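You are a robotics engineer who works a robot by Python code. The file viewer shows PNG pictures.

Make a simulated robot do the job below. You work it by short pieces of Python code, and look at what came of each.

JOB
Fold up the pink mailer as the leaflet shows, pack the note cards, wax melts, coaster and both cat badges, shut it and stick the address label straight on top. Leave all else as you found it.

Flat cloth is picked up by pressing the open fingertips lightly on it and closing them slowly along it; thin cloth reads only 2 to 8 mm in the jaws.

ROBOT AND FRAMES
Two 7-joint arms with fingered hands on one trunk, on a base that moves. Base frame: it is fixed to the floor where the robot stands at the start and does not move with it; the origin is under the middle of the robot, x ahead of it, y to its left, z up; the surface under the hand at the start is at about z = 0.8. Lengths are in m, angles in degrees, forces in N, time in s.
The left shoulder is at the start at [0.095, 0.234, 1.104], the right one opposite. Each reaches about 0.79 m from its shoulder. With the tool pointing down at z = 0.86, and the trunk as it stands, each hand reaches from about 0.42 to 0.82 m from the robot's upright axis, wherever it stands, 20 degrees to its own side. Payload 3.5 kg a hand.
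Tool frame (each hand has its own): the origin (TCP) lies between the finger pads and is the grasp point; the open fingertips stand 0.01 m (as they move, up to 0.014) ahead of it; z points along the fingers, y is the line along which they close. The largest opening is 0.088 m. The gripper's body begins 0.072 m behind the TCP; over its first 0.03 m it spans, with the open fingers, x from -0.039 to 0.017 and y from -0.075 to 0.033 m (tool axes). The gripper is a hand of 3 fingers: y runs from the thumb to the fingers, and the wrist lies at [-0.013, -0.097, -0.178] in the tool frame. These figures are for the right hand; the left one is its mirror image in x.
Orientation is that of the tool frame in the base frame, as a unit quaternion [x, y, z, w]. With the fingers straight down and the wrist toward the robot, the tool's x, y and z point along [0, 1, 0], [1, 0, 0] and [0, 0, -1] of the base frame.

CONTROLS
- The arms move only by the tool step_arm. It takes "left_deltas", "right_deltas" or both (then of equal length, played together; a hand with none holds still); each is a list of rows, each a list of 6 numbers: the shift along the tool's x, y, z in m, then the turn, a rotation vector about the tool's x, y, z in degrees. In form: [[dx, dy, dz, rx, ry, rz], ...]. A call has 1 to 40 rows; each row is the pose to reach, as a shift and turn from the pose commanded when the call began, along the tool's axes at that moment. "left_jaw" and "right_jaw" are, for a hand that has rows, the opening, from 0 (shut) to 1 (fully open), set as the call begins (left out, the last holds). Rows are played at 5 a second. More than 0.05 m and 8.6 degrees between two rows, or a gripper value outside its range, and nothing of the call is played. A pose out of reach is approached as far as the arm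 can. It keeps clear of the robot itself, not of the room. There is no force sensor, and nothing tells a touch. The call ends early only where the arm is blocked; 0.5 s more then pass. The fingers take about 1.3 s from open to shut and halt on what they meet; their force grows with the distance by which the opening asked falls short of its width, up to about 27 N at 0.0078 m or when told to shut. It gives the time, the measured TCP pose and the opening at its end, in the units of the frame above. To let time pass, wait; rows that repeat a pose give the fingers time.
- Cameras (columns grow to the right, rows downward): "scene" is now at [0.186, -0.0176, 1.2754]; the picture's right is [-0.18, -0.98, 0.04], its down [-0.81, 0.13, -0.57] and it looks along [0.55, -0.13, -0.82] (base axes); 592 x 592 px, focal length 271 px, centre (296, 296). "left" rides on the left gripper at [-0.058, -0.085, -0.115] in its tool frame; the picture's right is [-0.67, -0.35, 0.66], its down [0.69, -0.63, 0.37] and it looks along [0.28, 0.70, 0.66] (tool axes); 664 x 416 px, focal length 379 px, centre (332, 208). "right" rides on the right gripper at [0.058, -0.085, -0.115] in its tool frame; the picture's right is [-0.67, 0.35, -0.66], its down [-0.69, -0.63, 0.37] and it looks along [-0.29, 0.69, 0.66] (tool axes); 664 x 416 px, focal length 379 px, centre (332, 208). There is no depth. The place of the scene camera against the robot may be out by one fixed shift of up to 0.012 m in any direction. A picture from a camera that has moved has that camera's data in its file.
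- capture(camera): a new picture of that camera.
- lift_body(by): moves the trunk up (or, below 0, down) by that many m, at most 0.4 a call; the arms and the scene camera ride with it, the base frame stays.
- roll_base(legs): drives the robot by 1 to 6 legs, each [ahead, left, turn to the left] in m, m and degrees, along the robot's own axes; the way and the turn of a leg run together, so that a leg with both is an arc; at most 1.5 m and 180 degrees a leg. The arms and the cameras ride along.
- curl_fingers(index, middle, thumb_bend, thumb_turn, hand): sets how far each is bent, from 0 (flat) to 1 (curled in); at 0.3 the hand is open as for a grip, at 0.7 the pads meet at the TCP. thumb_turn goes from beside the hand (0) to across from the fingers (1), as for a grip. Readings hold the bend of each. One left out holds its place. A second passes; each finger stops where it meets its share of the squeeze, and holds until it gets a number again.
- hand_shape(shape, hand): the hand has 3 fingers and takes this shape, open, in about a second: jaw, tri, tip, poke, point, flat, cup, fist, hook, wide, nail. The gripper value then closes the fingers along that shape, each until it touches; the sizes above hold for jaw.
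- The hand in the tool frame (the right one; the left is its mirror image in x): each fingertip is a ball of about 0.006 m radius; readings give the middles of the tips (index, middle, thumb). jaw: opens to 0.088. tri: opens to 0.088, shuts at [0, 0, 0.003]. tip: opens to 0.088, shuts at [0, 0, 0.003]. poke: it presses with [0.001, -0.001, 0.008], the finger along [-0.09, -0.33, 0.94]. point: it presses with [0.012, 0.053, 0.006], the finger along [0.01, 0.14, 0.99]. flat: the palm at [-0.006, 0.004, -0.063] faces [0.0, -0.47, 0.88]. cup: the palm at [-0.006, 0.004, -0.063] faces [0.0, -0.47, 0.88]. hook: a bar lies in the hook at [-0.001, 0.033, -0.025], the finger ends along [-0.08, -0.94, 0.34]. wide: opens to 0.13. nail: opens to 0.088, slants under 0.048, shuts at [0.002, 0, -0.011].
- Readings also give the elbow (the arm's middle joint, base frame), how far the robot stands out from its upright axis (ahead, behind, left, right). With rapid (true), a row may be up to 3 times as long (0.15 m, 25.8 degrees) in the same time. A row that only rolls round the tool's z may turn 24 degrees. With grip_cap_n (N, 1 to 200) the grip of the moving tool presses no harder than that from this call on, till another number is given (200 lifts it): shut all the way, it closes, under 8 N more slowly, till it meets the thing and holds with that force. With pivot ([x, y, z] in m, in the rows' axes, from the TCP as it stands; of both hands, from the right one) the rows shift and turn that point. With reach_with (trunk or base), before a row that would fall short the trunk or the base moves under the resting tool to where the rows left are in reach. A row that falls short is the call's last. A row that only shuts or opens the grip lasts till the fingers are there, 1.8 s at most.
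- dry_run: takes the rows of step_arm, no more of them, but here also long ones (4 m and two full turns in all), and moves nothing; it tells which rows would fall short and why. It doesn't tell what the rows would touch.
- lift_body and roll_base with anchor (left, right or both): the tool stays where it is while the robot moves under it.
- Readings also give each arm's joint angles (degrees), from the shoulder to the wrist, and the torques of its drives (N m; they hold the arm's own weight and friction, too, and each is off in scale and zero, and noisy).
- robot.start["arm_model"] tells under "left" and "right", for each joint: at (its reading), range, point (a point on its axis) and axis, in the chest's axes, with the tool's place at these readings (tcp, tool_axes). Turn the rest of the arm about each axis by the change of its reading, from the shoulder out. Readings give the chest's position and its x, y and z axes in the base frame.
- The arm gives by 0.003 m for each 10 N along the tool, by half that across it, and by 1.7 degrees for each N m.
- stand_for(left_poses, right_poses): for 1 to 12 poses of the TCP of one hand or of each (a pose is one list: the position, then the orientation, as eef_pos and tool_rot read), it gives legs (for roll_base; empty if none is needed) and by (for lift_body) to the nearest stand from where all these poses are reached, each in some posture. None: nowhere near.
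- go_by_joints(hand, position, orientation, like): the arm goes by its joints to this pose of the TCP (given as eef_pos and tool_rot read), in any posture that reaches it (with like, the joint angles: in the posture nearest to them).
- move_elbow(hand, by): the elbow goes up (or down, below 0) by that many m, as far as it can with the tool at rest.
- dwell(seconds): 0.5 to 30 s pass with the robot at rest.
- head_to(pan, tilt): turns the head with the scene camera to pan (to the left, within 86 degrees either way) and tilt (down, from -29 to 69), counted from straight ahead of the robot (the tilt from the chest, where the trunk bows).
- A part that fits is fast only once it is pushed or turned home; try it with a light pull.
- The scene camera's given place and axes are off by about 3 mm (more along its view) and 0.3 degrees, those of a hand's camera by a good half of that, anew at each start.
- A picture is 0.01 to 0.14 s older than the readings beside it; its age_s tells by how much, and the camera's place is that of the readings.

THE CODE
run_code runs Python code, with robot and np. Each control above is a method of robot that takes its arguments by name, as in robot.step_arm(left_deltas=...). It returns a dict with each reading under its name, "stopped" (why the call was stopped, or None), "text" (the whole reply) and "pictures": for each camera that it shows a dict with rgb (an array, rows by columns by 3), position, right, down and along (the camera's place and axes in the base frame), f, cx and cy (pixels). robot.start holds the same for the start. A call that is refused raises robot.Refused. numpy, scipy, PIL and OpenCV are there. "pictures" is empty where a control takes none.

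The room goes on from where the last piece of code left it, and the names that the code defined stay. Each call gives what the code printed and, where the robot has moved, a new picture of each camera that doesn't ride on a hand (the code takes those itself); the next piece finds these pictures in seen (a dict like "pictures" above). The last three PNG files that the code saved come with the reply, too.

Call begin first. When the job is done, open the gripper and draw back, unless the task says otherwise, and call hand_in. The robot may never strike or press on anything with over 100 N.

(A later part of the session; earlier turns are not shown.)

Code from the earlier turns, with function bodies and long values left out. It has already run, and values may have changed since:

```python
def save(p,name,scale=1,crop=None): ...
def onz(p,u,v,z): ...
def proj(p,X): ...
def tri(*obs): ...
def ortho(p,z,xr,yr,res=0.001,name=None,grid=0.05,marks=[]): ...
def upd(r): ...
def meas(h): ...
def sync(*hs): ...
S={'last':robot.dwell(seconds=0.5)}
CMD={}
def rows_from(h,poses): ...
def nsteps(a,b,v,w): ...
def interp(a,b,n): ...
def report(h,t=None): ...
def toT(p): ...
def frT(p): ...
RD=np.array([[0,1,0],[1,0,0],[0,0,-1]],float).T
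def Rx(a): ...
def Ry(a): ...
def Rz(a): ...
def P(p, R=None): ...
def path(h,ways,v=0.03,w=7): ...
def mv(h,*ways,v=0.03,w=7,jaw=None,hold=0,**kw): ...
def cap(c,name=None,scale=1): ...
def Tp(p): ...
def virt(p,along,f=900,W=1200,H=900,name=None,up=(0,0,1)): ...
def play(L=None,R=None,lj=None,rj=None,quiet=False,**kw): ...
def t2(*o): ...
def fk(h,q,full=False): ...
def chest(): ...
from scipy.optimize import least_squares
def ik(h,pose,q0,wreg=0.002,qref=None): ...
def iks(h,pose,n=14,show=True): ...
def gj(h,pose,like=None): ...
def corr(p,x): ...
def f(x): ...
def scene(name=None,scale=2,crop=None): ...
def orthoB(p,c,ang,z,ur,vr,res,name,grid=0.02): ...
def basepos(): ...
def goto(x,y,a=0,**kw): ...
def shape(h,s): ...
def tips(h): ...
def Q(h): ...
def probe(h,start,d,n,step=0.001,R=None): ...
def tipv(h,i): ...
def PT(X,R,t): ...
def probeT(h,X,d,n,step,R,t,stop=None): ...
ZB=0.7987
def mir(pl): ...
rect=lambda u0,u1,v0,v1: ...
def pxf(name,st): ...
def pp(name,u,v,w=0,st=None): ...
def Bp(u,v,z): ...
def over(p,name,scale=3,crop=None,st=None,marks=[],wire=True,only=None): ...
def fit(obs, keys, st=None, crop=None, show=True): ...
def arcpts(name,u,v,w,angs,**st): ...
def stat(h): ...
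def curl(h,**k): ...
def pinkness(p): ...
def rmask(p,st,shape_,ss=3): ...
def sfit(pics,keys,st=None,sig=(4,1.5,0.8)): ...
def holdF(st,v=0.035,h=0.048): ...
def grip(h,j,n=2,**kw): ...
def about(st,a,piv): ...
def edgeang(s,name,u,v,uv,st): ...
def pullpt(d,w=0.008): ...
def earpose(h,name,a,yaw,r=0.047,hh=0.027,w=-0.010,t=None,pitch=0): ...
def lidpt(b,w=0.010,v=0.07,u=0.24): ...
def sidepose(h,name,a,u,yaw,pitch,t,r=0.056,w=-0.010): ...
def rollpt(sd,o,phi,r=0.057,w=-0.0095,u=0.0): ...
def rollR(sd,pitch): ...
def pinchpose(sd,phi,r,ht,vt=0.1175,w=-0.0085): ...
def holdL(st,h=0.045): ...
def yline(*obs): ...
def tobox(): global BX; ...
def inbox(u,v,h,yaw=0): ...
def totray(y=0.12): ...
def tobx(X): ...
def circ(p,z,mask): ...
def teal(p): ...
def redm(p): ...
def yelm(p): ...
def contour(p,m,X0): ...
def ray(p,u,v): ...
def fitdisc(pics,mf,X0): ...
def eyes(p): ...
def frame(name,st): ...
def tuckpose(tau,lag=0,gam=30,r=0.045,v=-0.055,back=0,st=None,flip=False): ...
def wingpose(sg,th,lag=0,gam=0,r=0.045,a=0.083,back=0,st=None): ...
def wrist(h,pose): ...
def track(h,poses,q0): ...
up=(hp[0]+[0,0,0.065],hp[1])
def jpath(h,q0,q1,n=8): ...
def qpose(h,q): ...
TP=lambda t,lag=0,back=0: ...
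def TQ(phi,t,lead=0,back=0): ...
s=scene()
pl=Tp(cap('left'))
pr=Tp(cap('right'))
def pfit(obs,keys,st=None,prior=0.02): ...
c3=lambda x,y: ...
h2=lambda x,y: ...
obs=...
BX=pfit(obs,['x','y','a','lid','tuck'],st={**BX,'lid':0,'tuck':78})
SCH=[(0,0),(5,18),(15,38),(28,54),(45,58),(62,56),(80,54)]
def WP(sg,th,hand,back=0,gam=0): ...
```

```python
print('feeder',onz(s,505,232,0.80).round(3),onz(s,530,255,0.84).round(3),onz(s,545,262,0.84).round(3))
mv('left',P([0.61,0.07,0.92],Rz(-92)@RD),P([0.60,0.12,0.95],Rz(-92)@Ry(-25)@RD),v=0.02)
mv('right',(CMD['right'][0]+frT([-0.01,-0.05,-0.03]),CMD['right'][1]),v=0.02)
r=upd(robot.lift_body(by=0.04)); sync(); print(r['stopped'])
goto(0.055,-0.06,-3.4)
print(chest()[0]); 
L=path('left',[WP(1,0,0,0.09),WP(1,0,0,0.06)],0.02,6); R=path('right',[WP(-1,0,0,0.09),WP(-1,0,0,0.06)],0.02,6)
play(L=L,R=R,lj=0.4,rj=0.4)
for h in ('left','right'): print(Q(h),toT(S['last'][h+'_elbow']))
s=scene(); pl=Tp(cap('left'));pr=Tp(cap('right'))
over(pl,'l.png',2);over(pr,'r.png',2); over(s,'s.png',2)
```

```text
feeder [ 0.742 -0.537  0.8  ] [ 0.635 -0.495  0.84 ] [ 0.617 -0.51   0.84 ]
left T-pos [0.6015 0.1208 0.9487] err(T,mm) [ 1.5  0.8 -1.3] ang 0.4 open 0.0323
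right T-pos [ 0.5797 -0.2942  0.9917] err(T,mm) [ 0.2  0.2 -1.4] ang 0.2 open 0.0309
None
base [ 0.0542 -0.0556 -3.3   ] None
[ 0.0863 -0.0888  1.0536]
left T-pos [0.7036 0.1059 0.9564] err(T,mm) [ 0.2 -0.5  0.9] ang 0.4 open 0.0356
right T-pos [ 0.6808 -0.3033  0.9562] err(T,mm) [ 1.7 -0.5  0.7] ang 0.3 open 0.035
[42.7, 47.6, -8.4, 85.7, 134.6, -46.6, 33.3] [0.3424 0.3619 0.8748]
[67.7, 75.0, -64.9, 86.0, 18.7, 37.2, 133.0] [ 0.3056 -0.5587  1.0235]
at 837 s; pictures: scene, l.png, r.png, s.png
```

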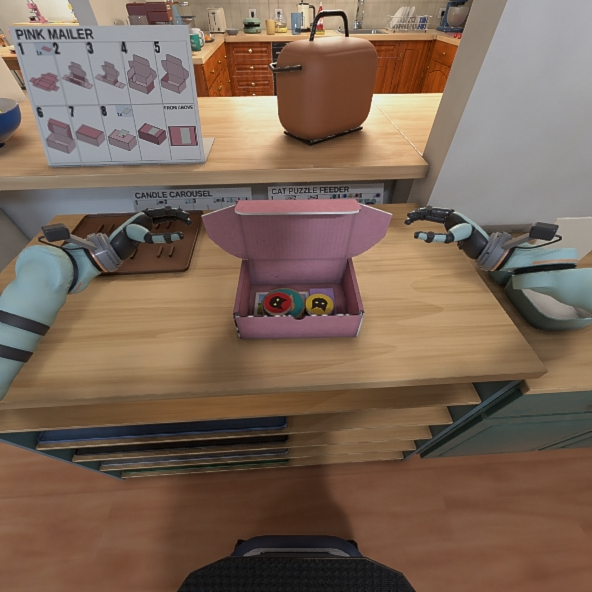

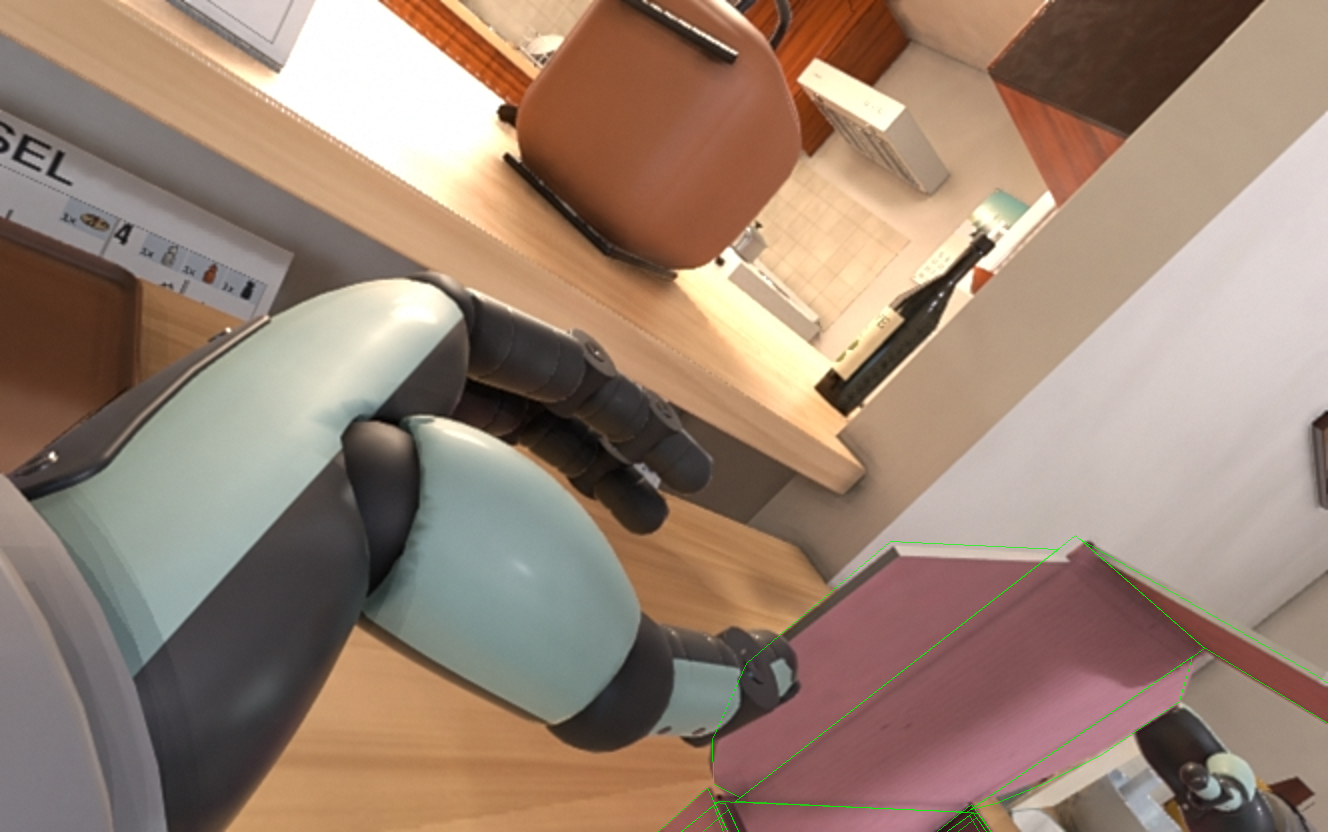

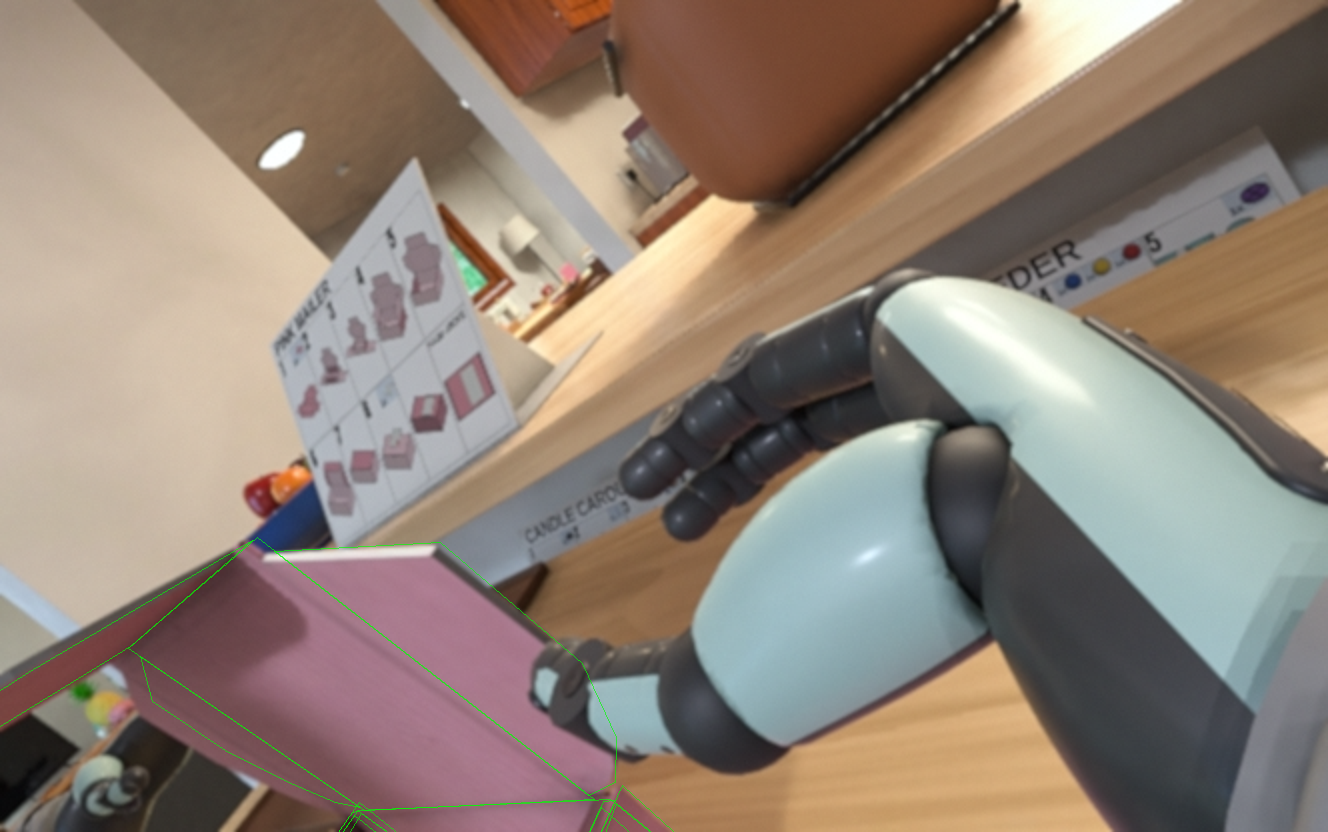

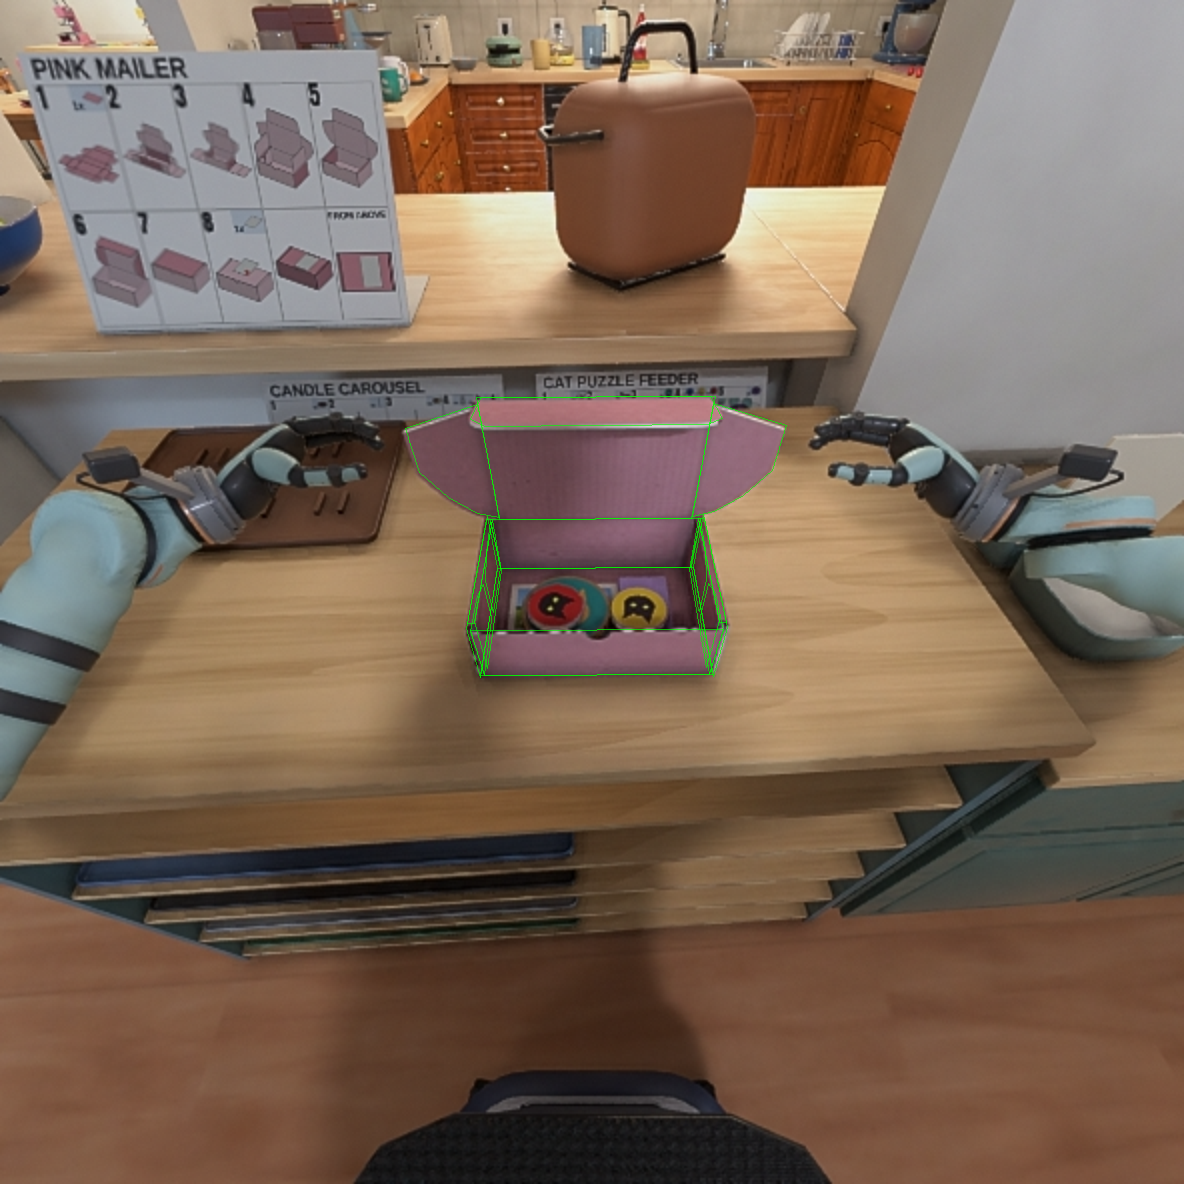

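```python
BX.update(lid=1.7)
def both(ways,v=0.008,w=5,hold=0,dry=False,**kw):
    L=[];R=[];a=(CMD['left'],CMD['right'])
    for b in ways:
        n=max(nsteps(a[0],b[0],v,w),nsteps(a[1],b[1],v,w))
        L+=interp(a[0],b[0],n);R+=interp(a[1],b[1],n);a=b
    L+=[L[-1]]*hold;R+=[R[-1]]*hold
    if dry: return print(robot.dry_run(left_deltas=rows_from('left',[b[0] for b in ways]),right_deltas=rows_from('right',[b[1] for b in ways]))['text'][:700])
    return play(L=L,R=R,**kw)
W2=lambda t,k,b=0:(WP(1,t,k,b),WP(-1,t,k,b))
both([W2(t,k) for t,k in SCH],dry=True)
both([W2(0,0)],v=0.012,hold=1)
play(L=[CMD['left']]*5,R=[CMD['right']]*5,lj=0,rj=0)
stat('left');stat('right')
both([W2(t,k) for t,k in SCH[1:5]],v=0.006,w=4)
stat('left');stat('right')
for h in ('left','right'): print(Q(h),toT(S['last'][h+'_elbow']))
s=scene(); pl=Tp(cap('left'));pr=Tp(cap('right'))
st={**BX,'wL':45,'wR':45}
over(pl,'l.png',2,st=st);over(pr,'r.png',2,st=st); over(s,'s.png',4,(170,160,430,380),st=st)
```

```text
every row is in reach
left fingertips at the last pose, as now bent (base frame): [[0.645, -0.172, 0.959], [0.647, -0.171, 0.944], [0.606, -0.197, 0.951]]
right fingertips at the last pose, as now bent (base frame): [[0.557, -0.402, 0.959], [0.558, -0.403, 0.945], [0.544, -0.357, 0.953]]
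left T-pos [0.7007 0.0465 0.9567] err(T,mm) [ 1.8 -0.1  1.2] ang 0.3 open 0.0356
right T-pos [ 0.6819 -0.2439  0.957 ] err(T,mm) [ 0.3 -1.   1.5] ang 0.4 open 0.035
left T-pos [0.6998 0.046  0.9561] err(T,mm) [ 0.9 -0.6  0.6] ang 0.4 open 0.0012
right T-pos [ 0.6823 -0.2436  0.9572] err(T,mm) [ 0.6 -0.8  1.7] ang 0.2 open 0.0
left T-pos [0.6998 0.046  0.9561] err(T,mm) [ 0.9 -0.6  0.6] ang 0.4 open 0.0012
   tips  [[0.7034, 0.0434, 0.9615], [0.7045, 0.0431, 0.9502], [0.6944, 0.0451, 0.9569]] [0.71, 0.7, 0.7, 1.0] [10.88, 9.26, 5.62, 3.1, 0.57, 0.75, 0.04]
right T-pos [ 0.6823 -0.2436  0.9572] err(T,mm) [ 0.6 -0.8  1.7] ang 0.2 open 0.0
   tips  [[0.6863, -0.2409, 0.9612], [0.6882, -0.2413, 0.9475], [0.6777, -0.2413, 0.9571]] [0.71, 0.7, 0.71, 1.0] [9.72, 8.54, 4.85, 0.25, 0.04, 0.22, -0.05]
left T-pos [0.6638 0.0368 0.9521] err(T,mm) [ 0.8  3.  -1.1] ang 0.4 open 0.0
right T-pos [ 0.6461 -0.2275  0.9534] err(T,mm) [-1.5 -1.6  0.2] ang 0.2 open 0.0
left T-pos [0.6638 0.0368 0.9521] err(T,mm) [ 0.8  3.  -1.1] ang 0.4 open 0.0
   tips  [[0.6692, 0.039, 0.9573], [0.6709, 0.0403, 0.9418], [0.6633, 0.0337, 0.951]] [0.7, 0.69, 0.71, 1.0] [9.32, 3.54, 4.13, 1.58, 0.33, -0.37, -0.19]
right T-pos [ 0.6461 -0.2275  0.9534] err(T,mm) [-1.5 -1.6  0.2] ang 0.2 open 0.0
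   tips  [[0.6501, -0.2304, 0.9575], [0.6525, -0.231, 0.9441], [0.6456, -0.2247, 0.9517]] [0.7, 0.69, 0.71, 1.0] [7.76, -0.35, -0.86, 4.24, 0.08, 0.83, -0.05]
[66.5, 54.7, -66.6, 123.7, 120.1, 104.8, -30.2] [0.4075 0.3418 0.9546]
[28.6, 7.3, -14.0, 122.6, -19.7, -57.4, 139.1] [ 0.2326 -0.3213  0.7568]
at 845 s; pictures: scene, l.png, r.png, s.png
```

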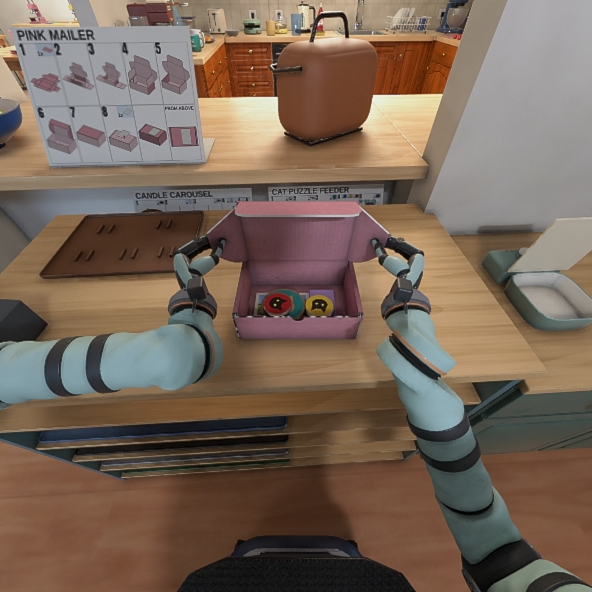

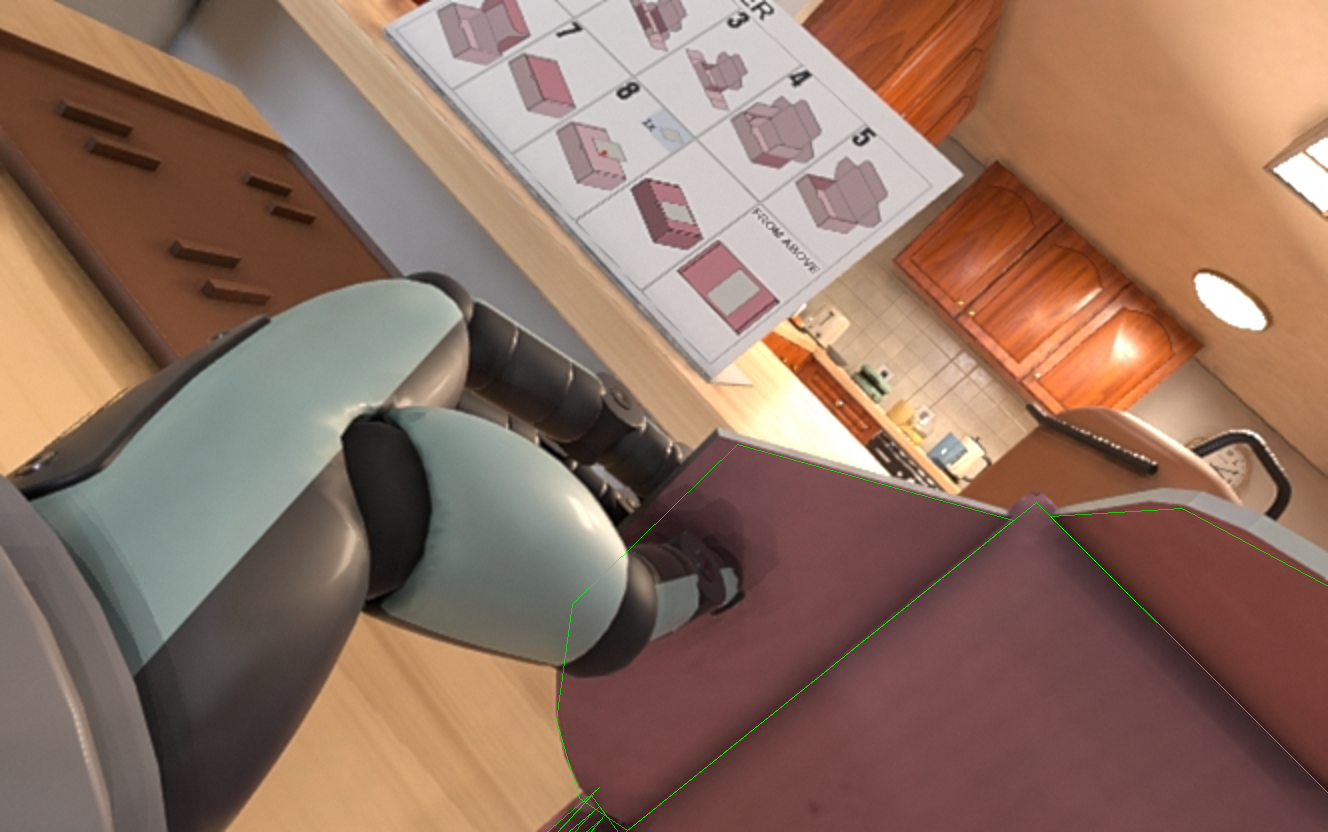

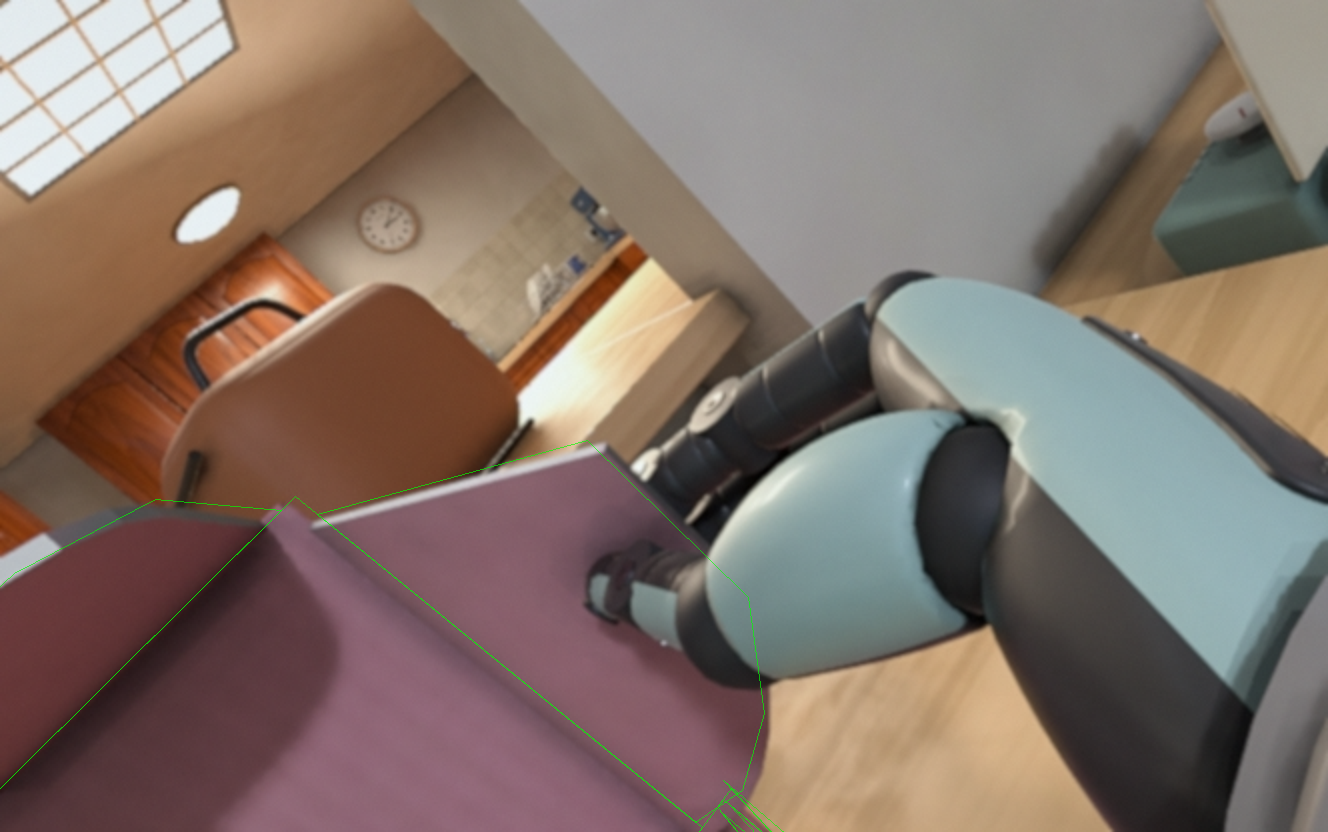

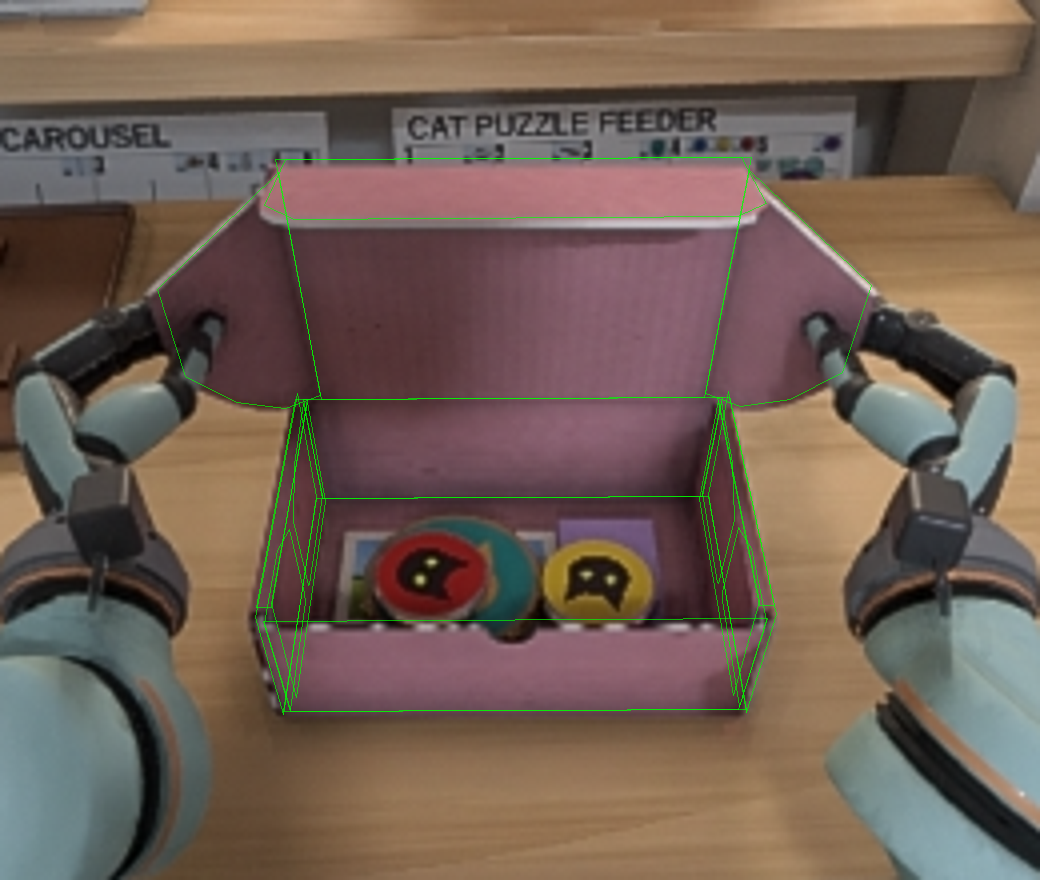

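```python
ways=[W2(62,58),W2(78,60),W2(93,63)]
both(ways,dry=True)
both(ways,v=0.005,w=4,hold=2)
s=scene(); pl=Tp(cap('left'))
st={**BX,'wL':93,'wR':93}
over(s,'s0.png',4,(170,160,430,380),st=st);over(pl,'l.png',2,st=st)
both([W2(78,58),W2(62,52)],v=0.006,w=4)
play(L=[CMD['left']]*3,R=[CMD['right']]*3,lj=0.3,rj=0.3)
both([W2(60,52,0.025),W2(58,45,0.05)],v=0.012)
s=scene(); pl=Tp(cap('left'));pr=Tp(cap('right'))
st={**BX,'wL':58,'wR':58}
over(s,'s.png',4,(170,160,430,380),st=st)
for h in ('left','right'): print(Q(h),toT(S['last'][h+'_elbow']))
```

```text
every row is in reach
left fingertips at the last pose, as now bent (base frame): [[0.625, -0.19, 0.957], [0.627, -0.19, 0.941], [0.618, -0.195, 0.951]]
right fingertips at the last pose, as now bent (base frame): [[0.555, -0.375, 0.958], [0.557, -0.376, 0.944], [0.552, -0.367, 0.952]]
left T-pos [0.6484 0.0043 0.9506] err(T,mm) [ 1.   4.8 -1.7] ang 1.1 open 0.0008
right T-pos [ 0.6364 -0.1952  0.9527] err(T,mm) [ 0.2 -5.2  0.4] ang 1.3 open 0.0
left T-pos [0.6549 0.0248 0.9518] err(T,mm) [ 0.3  1.1 -0.9] ang 0.3 open 0.0005
right T-pos [ 0.6409 -0.2142  0.9545] err(T,mm) [0.5 0.7 1.8] ang 0.1 open 0.0
left T-pos [0.655  0.0247 0.9516] err(T,mm) [ 0.5  1.1 -1.1] ang 0.2 open 0.0264
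right T-pos [ 0.6411 -0.2138  0.9546] err(T,mm) [0.7 1.1 1.9] ang 0.2 open 0.0247
left T-pos [0.6257 0.0656 0.9492] err(T,mm) [ 2.3  1.6 -1.3] ang 0.3 open 0.0264
right T-pos [ 0.6041 -0.2503  0.9527] err(T,mm) [-0.6  0.9  2.2] ang 0.2 open 0.0247
[61.5, 70.8, -68.0, 133.2, 124.6, 83.7, -12.3] [0.3645 0.4034 0.9904]
[21.9, 26.3, -12.0, 131.5, -0.7, -50.6, 139.2] [ 0.2005 -0.4247  0.7769]
at 852 s; pictures: scene, s0.png, l.png, s.png
```

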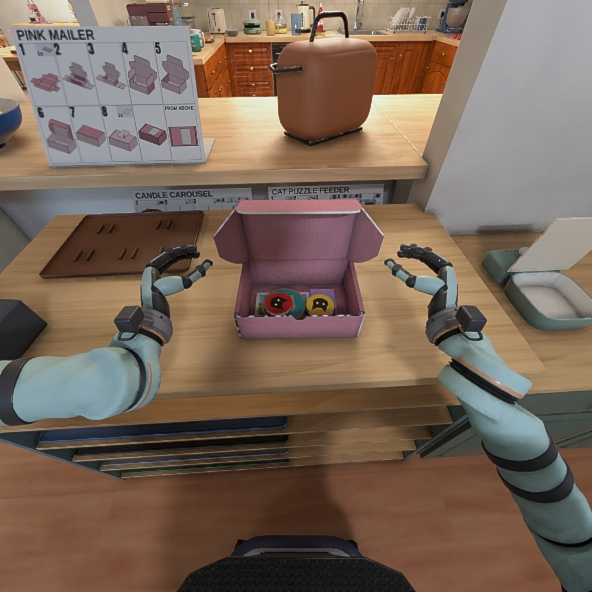

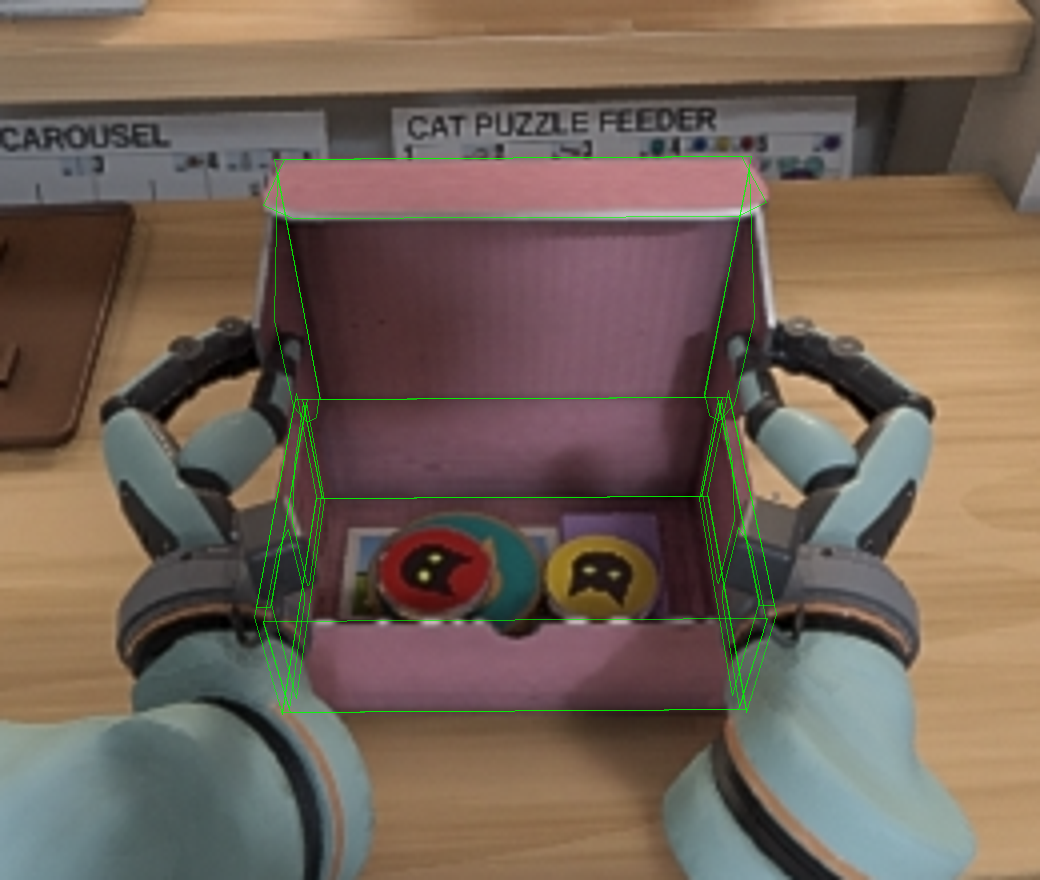

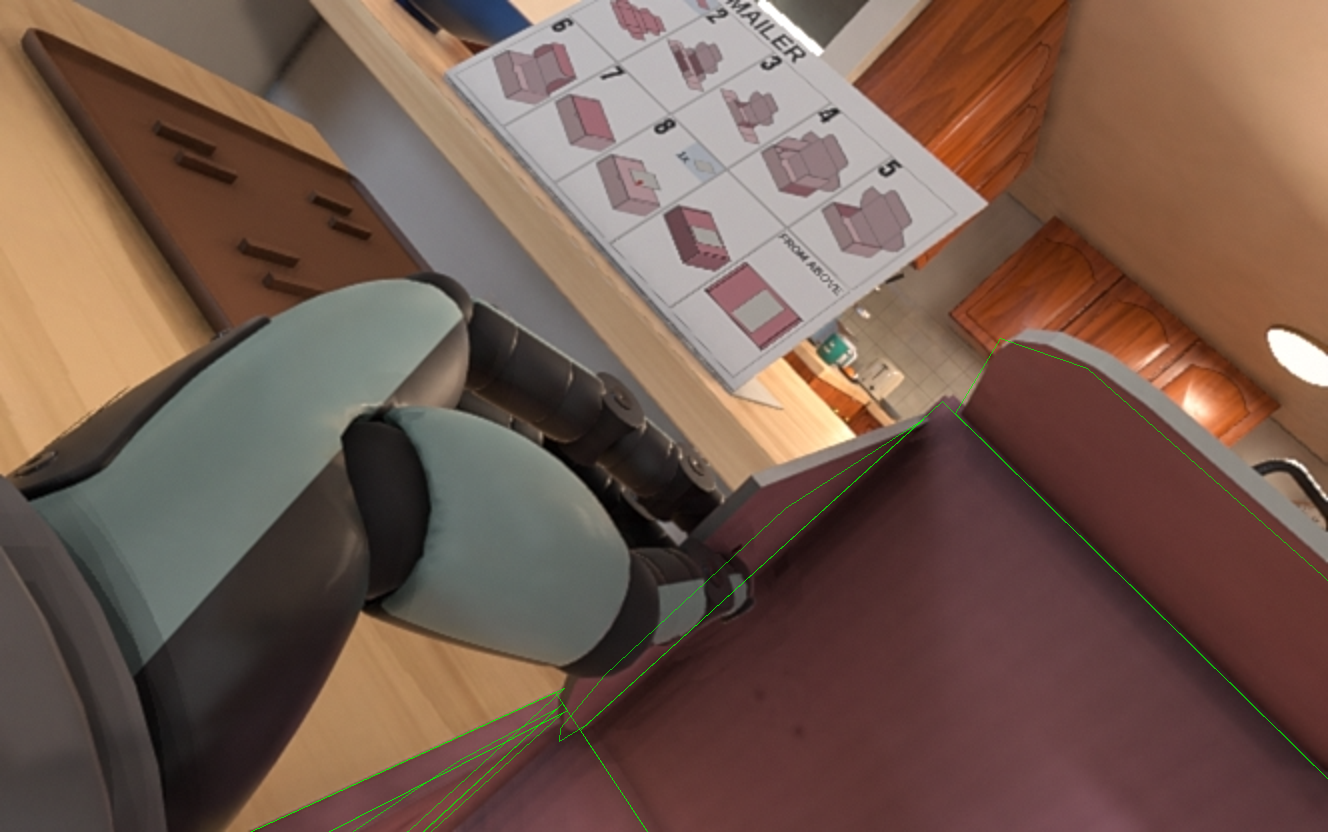

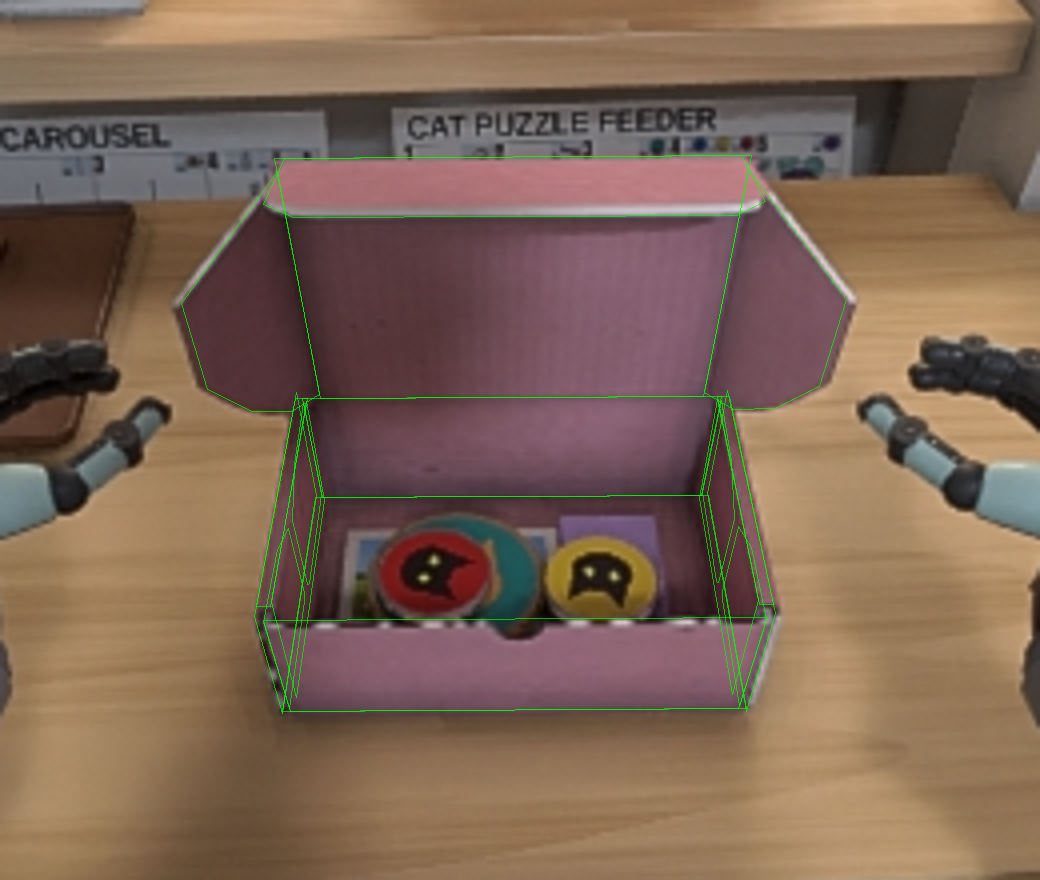

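```python
BX.update(wL=57,wR=57)
JV=0.66
def VP(sg,th,phi=None,off=0,beta=45,r=0.042,a=0.097,st=None):
    st=dict(st or BX); n='wL' if sg>0 else 'wR'; st[n]=th
    if phi is not None: st['lid']=phi
    X=pp(n,0.1435+a,sg*(0.096+r),-0.008-off,st); F=frame(n,st); b=np.radians(beta)
    rh=F@np.array([0,sg,0]); wh=F@np.array([0,0,1])
    z=rh*np.sin(b)+wh*np.cos(b); y=-rh*np.cos(b)+wh*np.sin(b); R=np.c_[np.cross(y,z),y,z]
    return PT(X,R,np.array([0,-0.0355,0.002]))
V2=lambda th,phi=None,off=0:(VP(1,th,phi,off),VP(-1,th,phi,off))
both([W2(40,20,0.065)],v=0.02,w=6,lj=JV,rj=JV)
goto(0.10,-0.063,-3.4)
s=scene(); BX=sfit(s,['x','y','a'],sig=(2,0.8))
over(s,'s.png',2)
stat('left');stat('right')
ways=[W2(10,0,0.06),V2(57,None,0.03),V2(57),V2(76),V2(96),V2(96,25),V2(96,54)]
both(ways,dry=True)
for i,h in enumerate(('left','right')): track(h,[w_[i] for w_ in ways],Q(h))
```

```text
left T-pos [0.6509 0.1011 0.9505] err(T,mm) [ 1.7  1.3 -1.6] ang 0.4 open 0.0585
right T-pos [ 0.6264 -0.2908  0.9532] err(T,mm) [ 0.3 -1.   1.1] ang 0.3 open 0.0565
base [ 0.1053 -0.0638 -3.7   ] None
{'x': 0.6267, 'y': -0.0952, 'a': -3.1}
left T-pos [0.6972 0.0918 0.9504] err(T,mm) [0. 0. 0.] ang 0.0 open 0.0585
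   tips  [[0.7316, 0.0977, 0.9578], [0.7313, 0.0986, 0.9438], [0.6655, 0.0787, 0.9468]] [0.43, 0.44, 0.44, 1.0] [8.02, 9.65, 6.01, 0.4, 0.18, 0.47, -0.11]
right T-pos [ 0.671  -0.2987  0.9535] err(T,mm) [0. 0. 0.] ang 0.0 open 0.0565
   tips  [[0.7041, -0.3099, 0.9614], [0.7047, -0.3109, 0.9473], [0.6389, -0.2828, 0.9512]] [0.44, 0.44, 0.45, 0.99] [6.83, 8.44, 5.0, 2.18, -0.08, 0.39, -0.06]
left hand would fall short: row 2, 3, 4 (row 2: the arm is stretched; short by 0.016 m and 16.0 degrees; another posture of the arm reaches the last pose; with reach_with the robot looks for a place from which the rows are in reach)
right hand would fall short: row 2, 3, 4 (row 2: the arm is stretched; short by 0.02 m and 18.0 degrees; another posture of the arm reaches the last pose; with reach_with the robot looks for a place from which the rows are in reach)
left fingertips at the last pose, as now bent (base frame): [[0.578, -0.221, 0.939], [0.59, -0.225, 0.932], [0.57, -0.17, 0.891]]
right fingertips at the last pose, as now bent (base frame): [[0.542, -0.324, 0.939], [0.553, -0.328, 0.
    [ 79.  85. -88. 102.  47.  41. 104.] 0.0 0.0 m 42 el [0.39  0.42  1.073] wr [0.605 0.289 0.936]
    [ 95.  30. -88.  17. -70. 163.  90.] 25.1 5.8 m 1 el [0.529 0.173 1.02 ] wr [0.85  0.141 0.966]
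    [ 95.  27. -84.  16. -72. 163.  90.] 14.6 3.4 m 1 el [0.528 0.156 1.016] wr [0.832 0.117 0.965]
    [ 87.  42. -70.  44. -42. 111. 132.] 0.1 0.0 m 40 el [0.516 0.244 1.007] wr [0.786 0.156 0.962]
    [ 77.  55. -62.  72. -25.  70. 150.] 0.0 0.0 m 22 el [0.48  0.321 0.996] wr [0.726 0.178 0.958]
    [ 70.  59. -55.  84. -28.  63. 132.] 0.0 0.0 m 40 el [0.459 0.347 0.982] wr [0.691 0.18  0.958]
    [ 60.  60. -48.  94. -34.  57. 108.] 0.0 0.0 m 50 el [0.432 0.366 0.956] wr [0.652 0.182 0.939]
    [ 46.  75. -40.  99.   5.  28. 144.] 0.0 0.0 m 28 el [ 0.301 -0.581  0.984] wr [ 0.563 -0.475  0.936]
    [ 95.  30. -84.  17. -73. 163.  90.] 27.6 6.4 m 1 el [ 0.496 -0.349  1.019] wr [ 0.823 -0.355  0.966]
    [ 95.  27. -84.  16. -73. 163.  90.] 17.0 3.9 m 1 el [ 0.498 -0.332  1.017] wr [ 0.808 -0.329  0.965]
    [ 94.  22. -77.   3. -66. 153. 101.] 11.3 2.7 m 1 el [ 0.497 -0.31   1.006] wr [ 0.757 -0.362  0.962]
    [ 92.  23. -64.   3. -58. 133. 116.] 41.0 10.8 m 1 el [ 0.496 -0.319  1.002] wr [ 0.696 -0.378  0.958]
    [ 91.  22. -63.   3. -64. 140.  88.] 60.7 15.4 m 1 el [ 0.495 -0.316  0.997] wr [ 0.661 -0.376  0.958]
    [ 87.  21. -61.   3. -71. 146.  52.] 78.7 19.9 m 1 el [ 0.491 -0.315  0.978] wr [ 0.621 -0.374  0.939]
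at 855 s; pictures: scene, s.png
```

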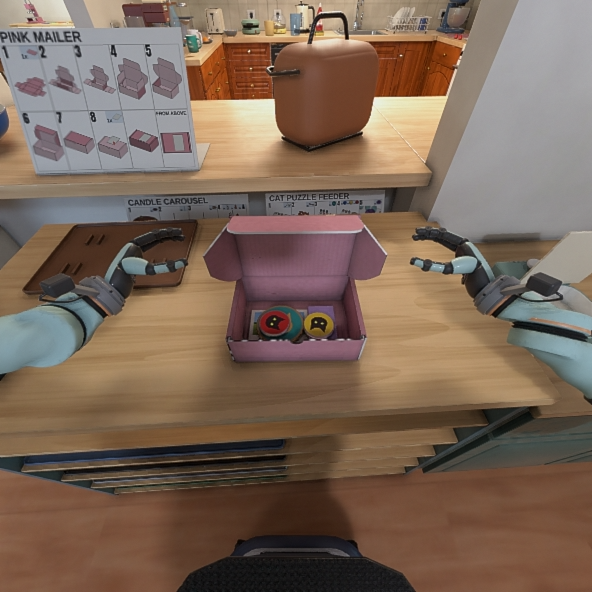

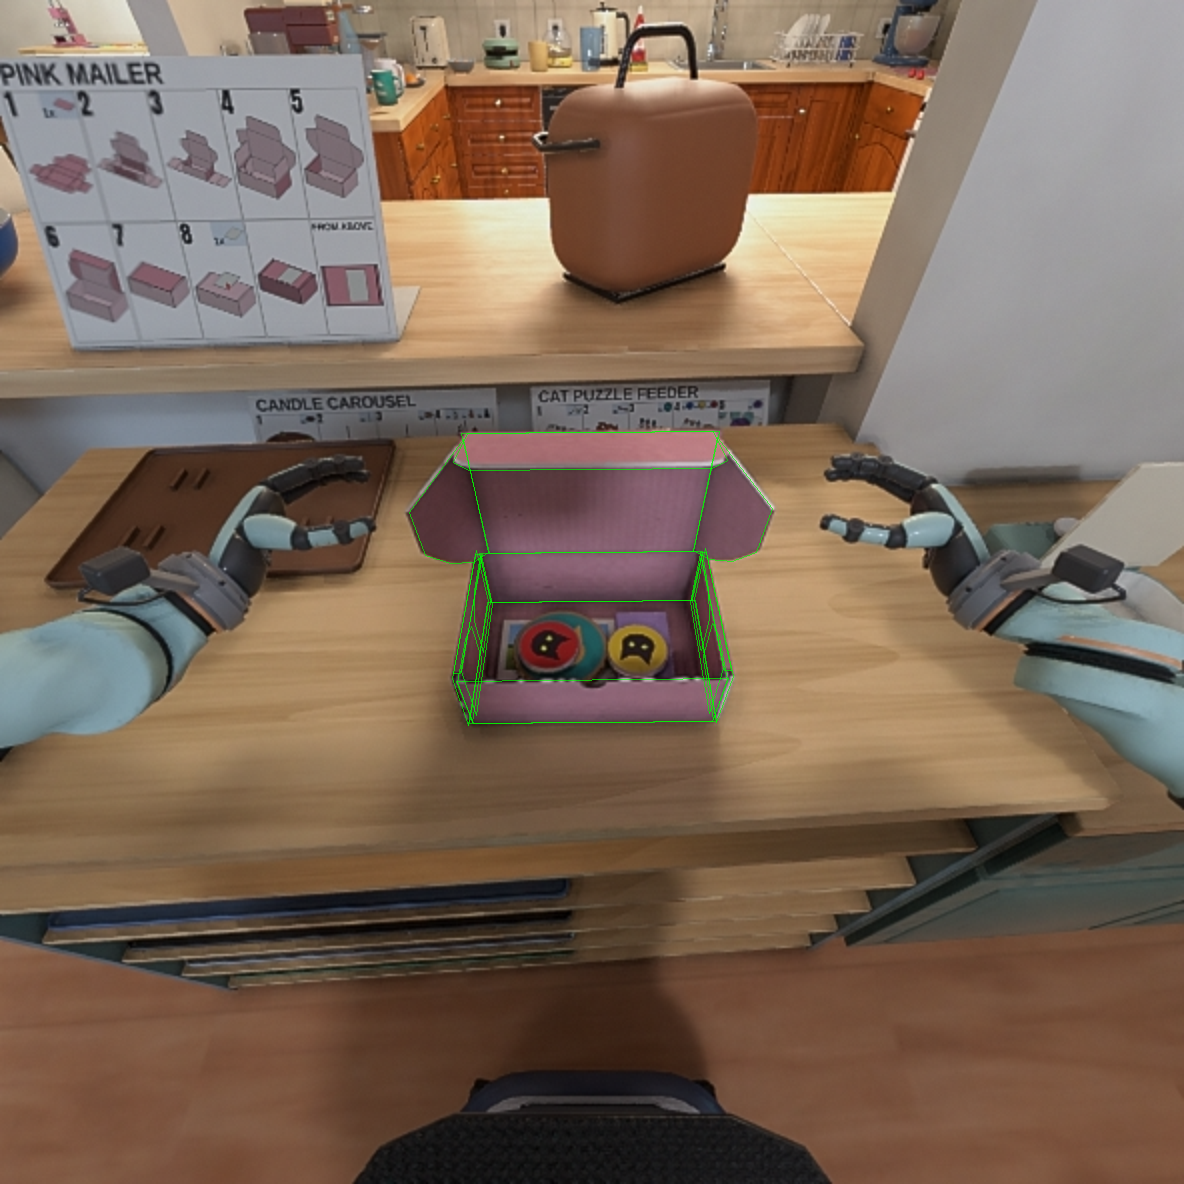

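```python
JV=0.85
def VP(sg,th,phi=None,off=0,beta=50,r=0.048,a=0.099,st=None):
    st=dict(st or BX); n='wL' if sg>0 else 'wR'; st[n]=th
    if phi is not None: st['lid']=phi
    X=pp(n,0.1435+a,sg*(0.096+r),-0.008,st); F=frame(n,{**st,n:93}); b=np.radians(beta)
    rh=F@np.array([0,sg,0]); wh=F@np.array([0,0,1])
    z=rh*np.sin(b)+wh*np.cos(b); y=-rh*np.cos(b)+wh*np.sin(b); R=np.c_[np.cross(y,z),y,z]
    return PT(X-wh*off,R,np.array([0,-0.0437,0.0015]))
ways=[V2(57,None,0.075),V2(57,None,0.02),V2(57),V2(76),V2(96),V2(96,25),V2(96,54)]
both(ways,dry=True)
for i,h in enumerate(('left','right')): track(h,[w_[i] for w_ in ways],Q(h))
for w_ in ways:
    p_,R_=w_[0]; print([tobx(toT(p_+R_@np.array(t))) for t in ([-0.005,0.043,0.003],[0.009,0.043,0.003],[0,-0.0437,0.0015])])
```

```text
every row is in reach
left fingertips at the last pose, as now bent (base frame): [[0.568, -0.232, 0.934], [0.579, -0.236, 0.927], [0.566, -0.176, 0.892]]
right fingertips at the last pose, as now bent (base frame): [[0.541, -0.309, 0.934], [0.552, -0.313, 0.926], [0.502, -0.35, 0.892]]
    [ 101.   56. -114.   53.   -4.  110.  114.] 0.1 0.0 m 33 el [0.501 0.296 1.076] wr [0.763 0.263 0.962]
    [ 103.   52. -114.   56.    2.  100.  118.] 0.0 0.0 m 33 el [0.51  0.276 1.08 ] wr [0.763 0.208 0.962]
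    [ 103.   50. -114.   57.    4.   97.  119.] 0.0 0.0 m 33 el [0.513 0.267 1.081] wr [0.763 0.188 0.962]
    [ 104.   51. -114.   62.    6.   93.  120.] 0.0 0.0 m 33 el [0.512 0.269 1.087] wr [0.753 0.175 0.962]
    [ 105.   50. -113.   64.    8.   89.  120.] 0.0 0.0 m 34 el [0.513 0.264 1.088] wr [0.748 0.159 0.961]
    [ 105.   58. -109.   79.    7.   75.  102.] 0.0 0.0 m 38 el [0.496 0.301 1.101] wr [0.71  0.161 0.97 ]
    [  99.   66. -102.   93.    5.   59.   79.] 0.0 0.0 m 45 el [0.475 0.337 1.091] wr [0.663 0.164 0.959]
    [ 79.  53. -61.  50. -42. 107. 135.] 0.1 0.0 m 37 el [ 0.438 -0.48   1.002] wr [ 0.723 -0.466  0.962]
    [ 80.  49. -60.  54. -39.  97. 141.] 0.0 0.0 m 31 el [ 0.448 -0.464  0.996] wr [ 0.729 -0.412  0.962]
    [ 80.  48. -60.  55. -39.  93. 143.] 0.0 0.0 m 29 el [ 0.453 -0.456  0.994] wr [ 0.731 -0.392  0.962]
    [ 79.  48. -59.  60. -37.  89. 146.] 0.0 0.0 m 26 el [ 0.449 -0.46   0.991] wr [ 0.723 -0.378  0.962]
    [ 79.  48. -59.  62. -37.  85. 148.] 0.0 0.0 m 24 el [ 0.45  -0.457  0.988] wr [ 0.72  -0.361  0.961]
    [ 73.  53. -54.  77. -40.  75. 134.] 0.0 0.0 m 38 el [ 0.425 -0.489  0.98 ] wr [ 0.681 -0.359  0.97 ]
    [ 64.  57. -48.  92. -46.  63. 115.] 0.0 0.0 m 52 el [ 0.394 -0.515  0.961] wr [ 0.634 -0.356  0.959]
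[array([0.0784, 0.1393, 0.1789]), array([0.0793, 0.1393, 0.1649]), array([0.0208, 0.2037, 0.1702])]
[array([0.0812, 0.0844, 0.1791]), array([0.0822, 0.0844, 0.1651]), array([0.0237, 0.1488, 0.1704])]
[array([0.0823, 0.0644, 0.1792]), array([0.0832, 0.0644, 0.1652]), array([0.0247, 0.1289, 0.1704])]
[array([0.0736, 0.0509, 0.1786]), array([0.0745, 0.0509, 0.1646]), array([0.016 , 0.1154, 0.1699])]
[array([0.0696, 0.0345, 0.1783]), array([0.0705, 0.0345, 0.1644]), array([0.0121, 0.0989, 0.1696])]
[array([0.0281, 0.0345, 0.1709]), array([0.0345, 0.0345, 0.1584]), array([-0.0213,  0.0989,  0.1401])]
[array([-0.014 ,  0.0345,  0.14  ]), array([-0.0024,  0.0345,  0.1321]), array([-0.0423,  0.0989,  0.089 ])]
at 855 s; pictures: scene
```

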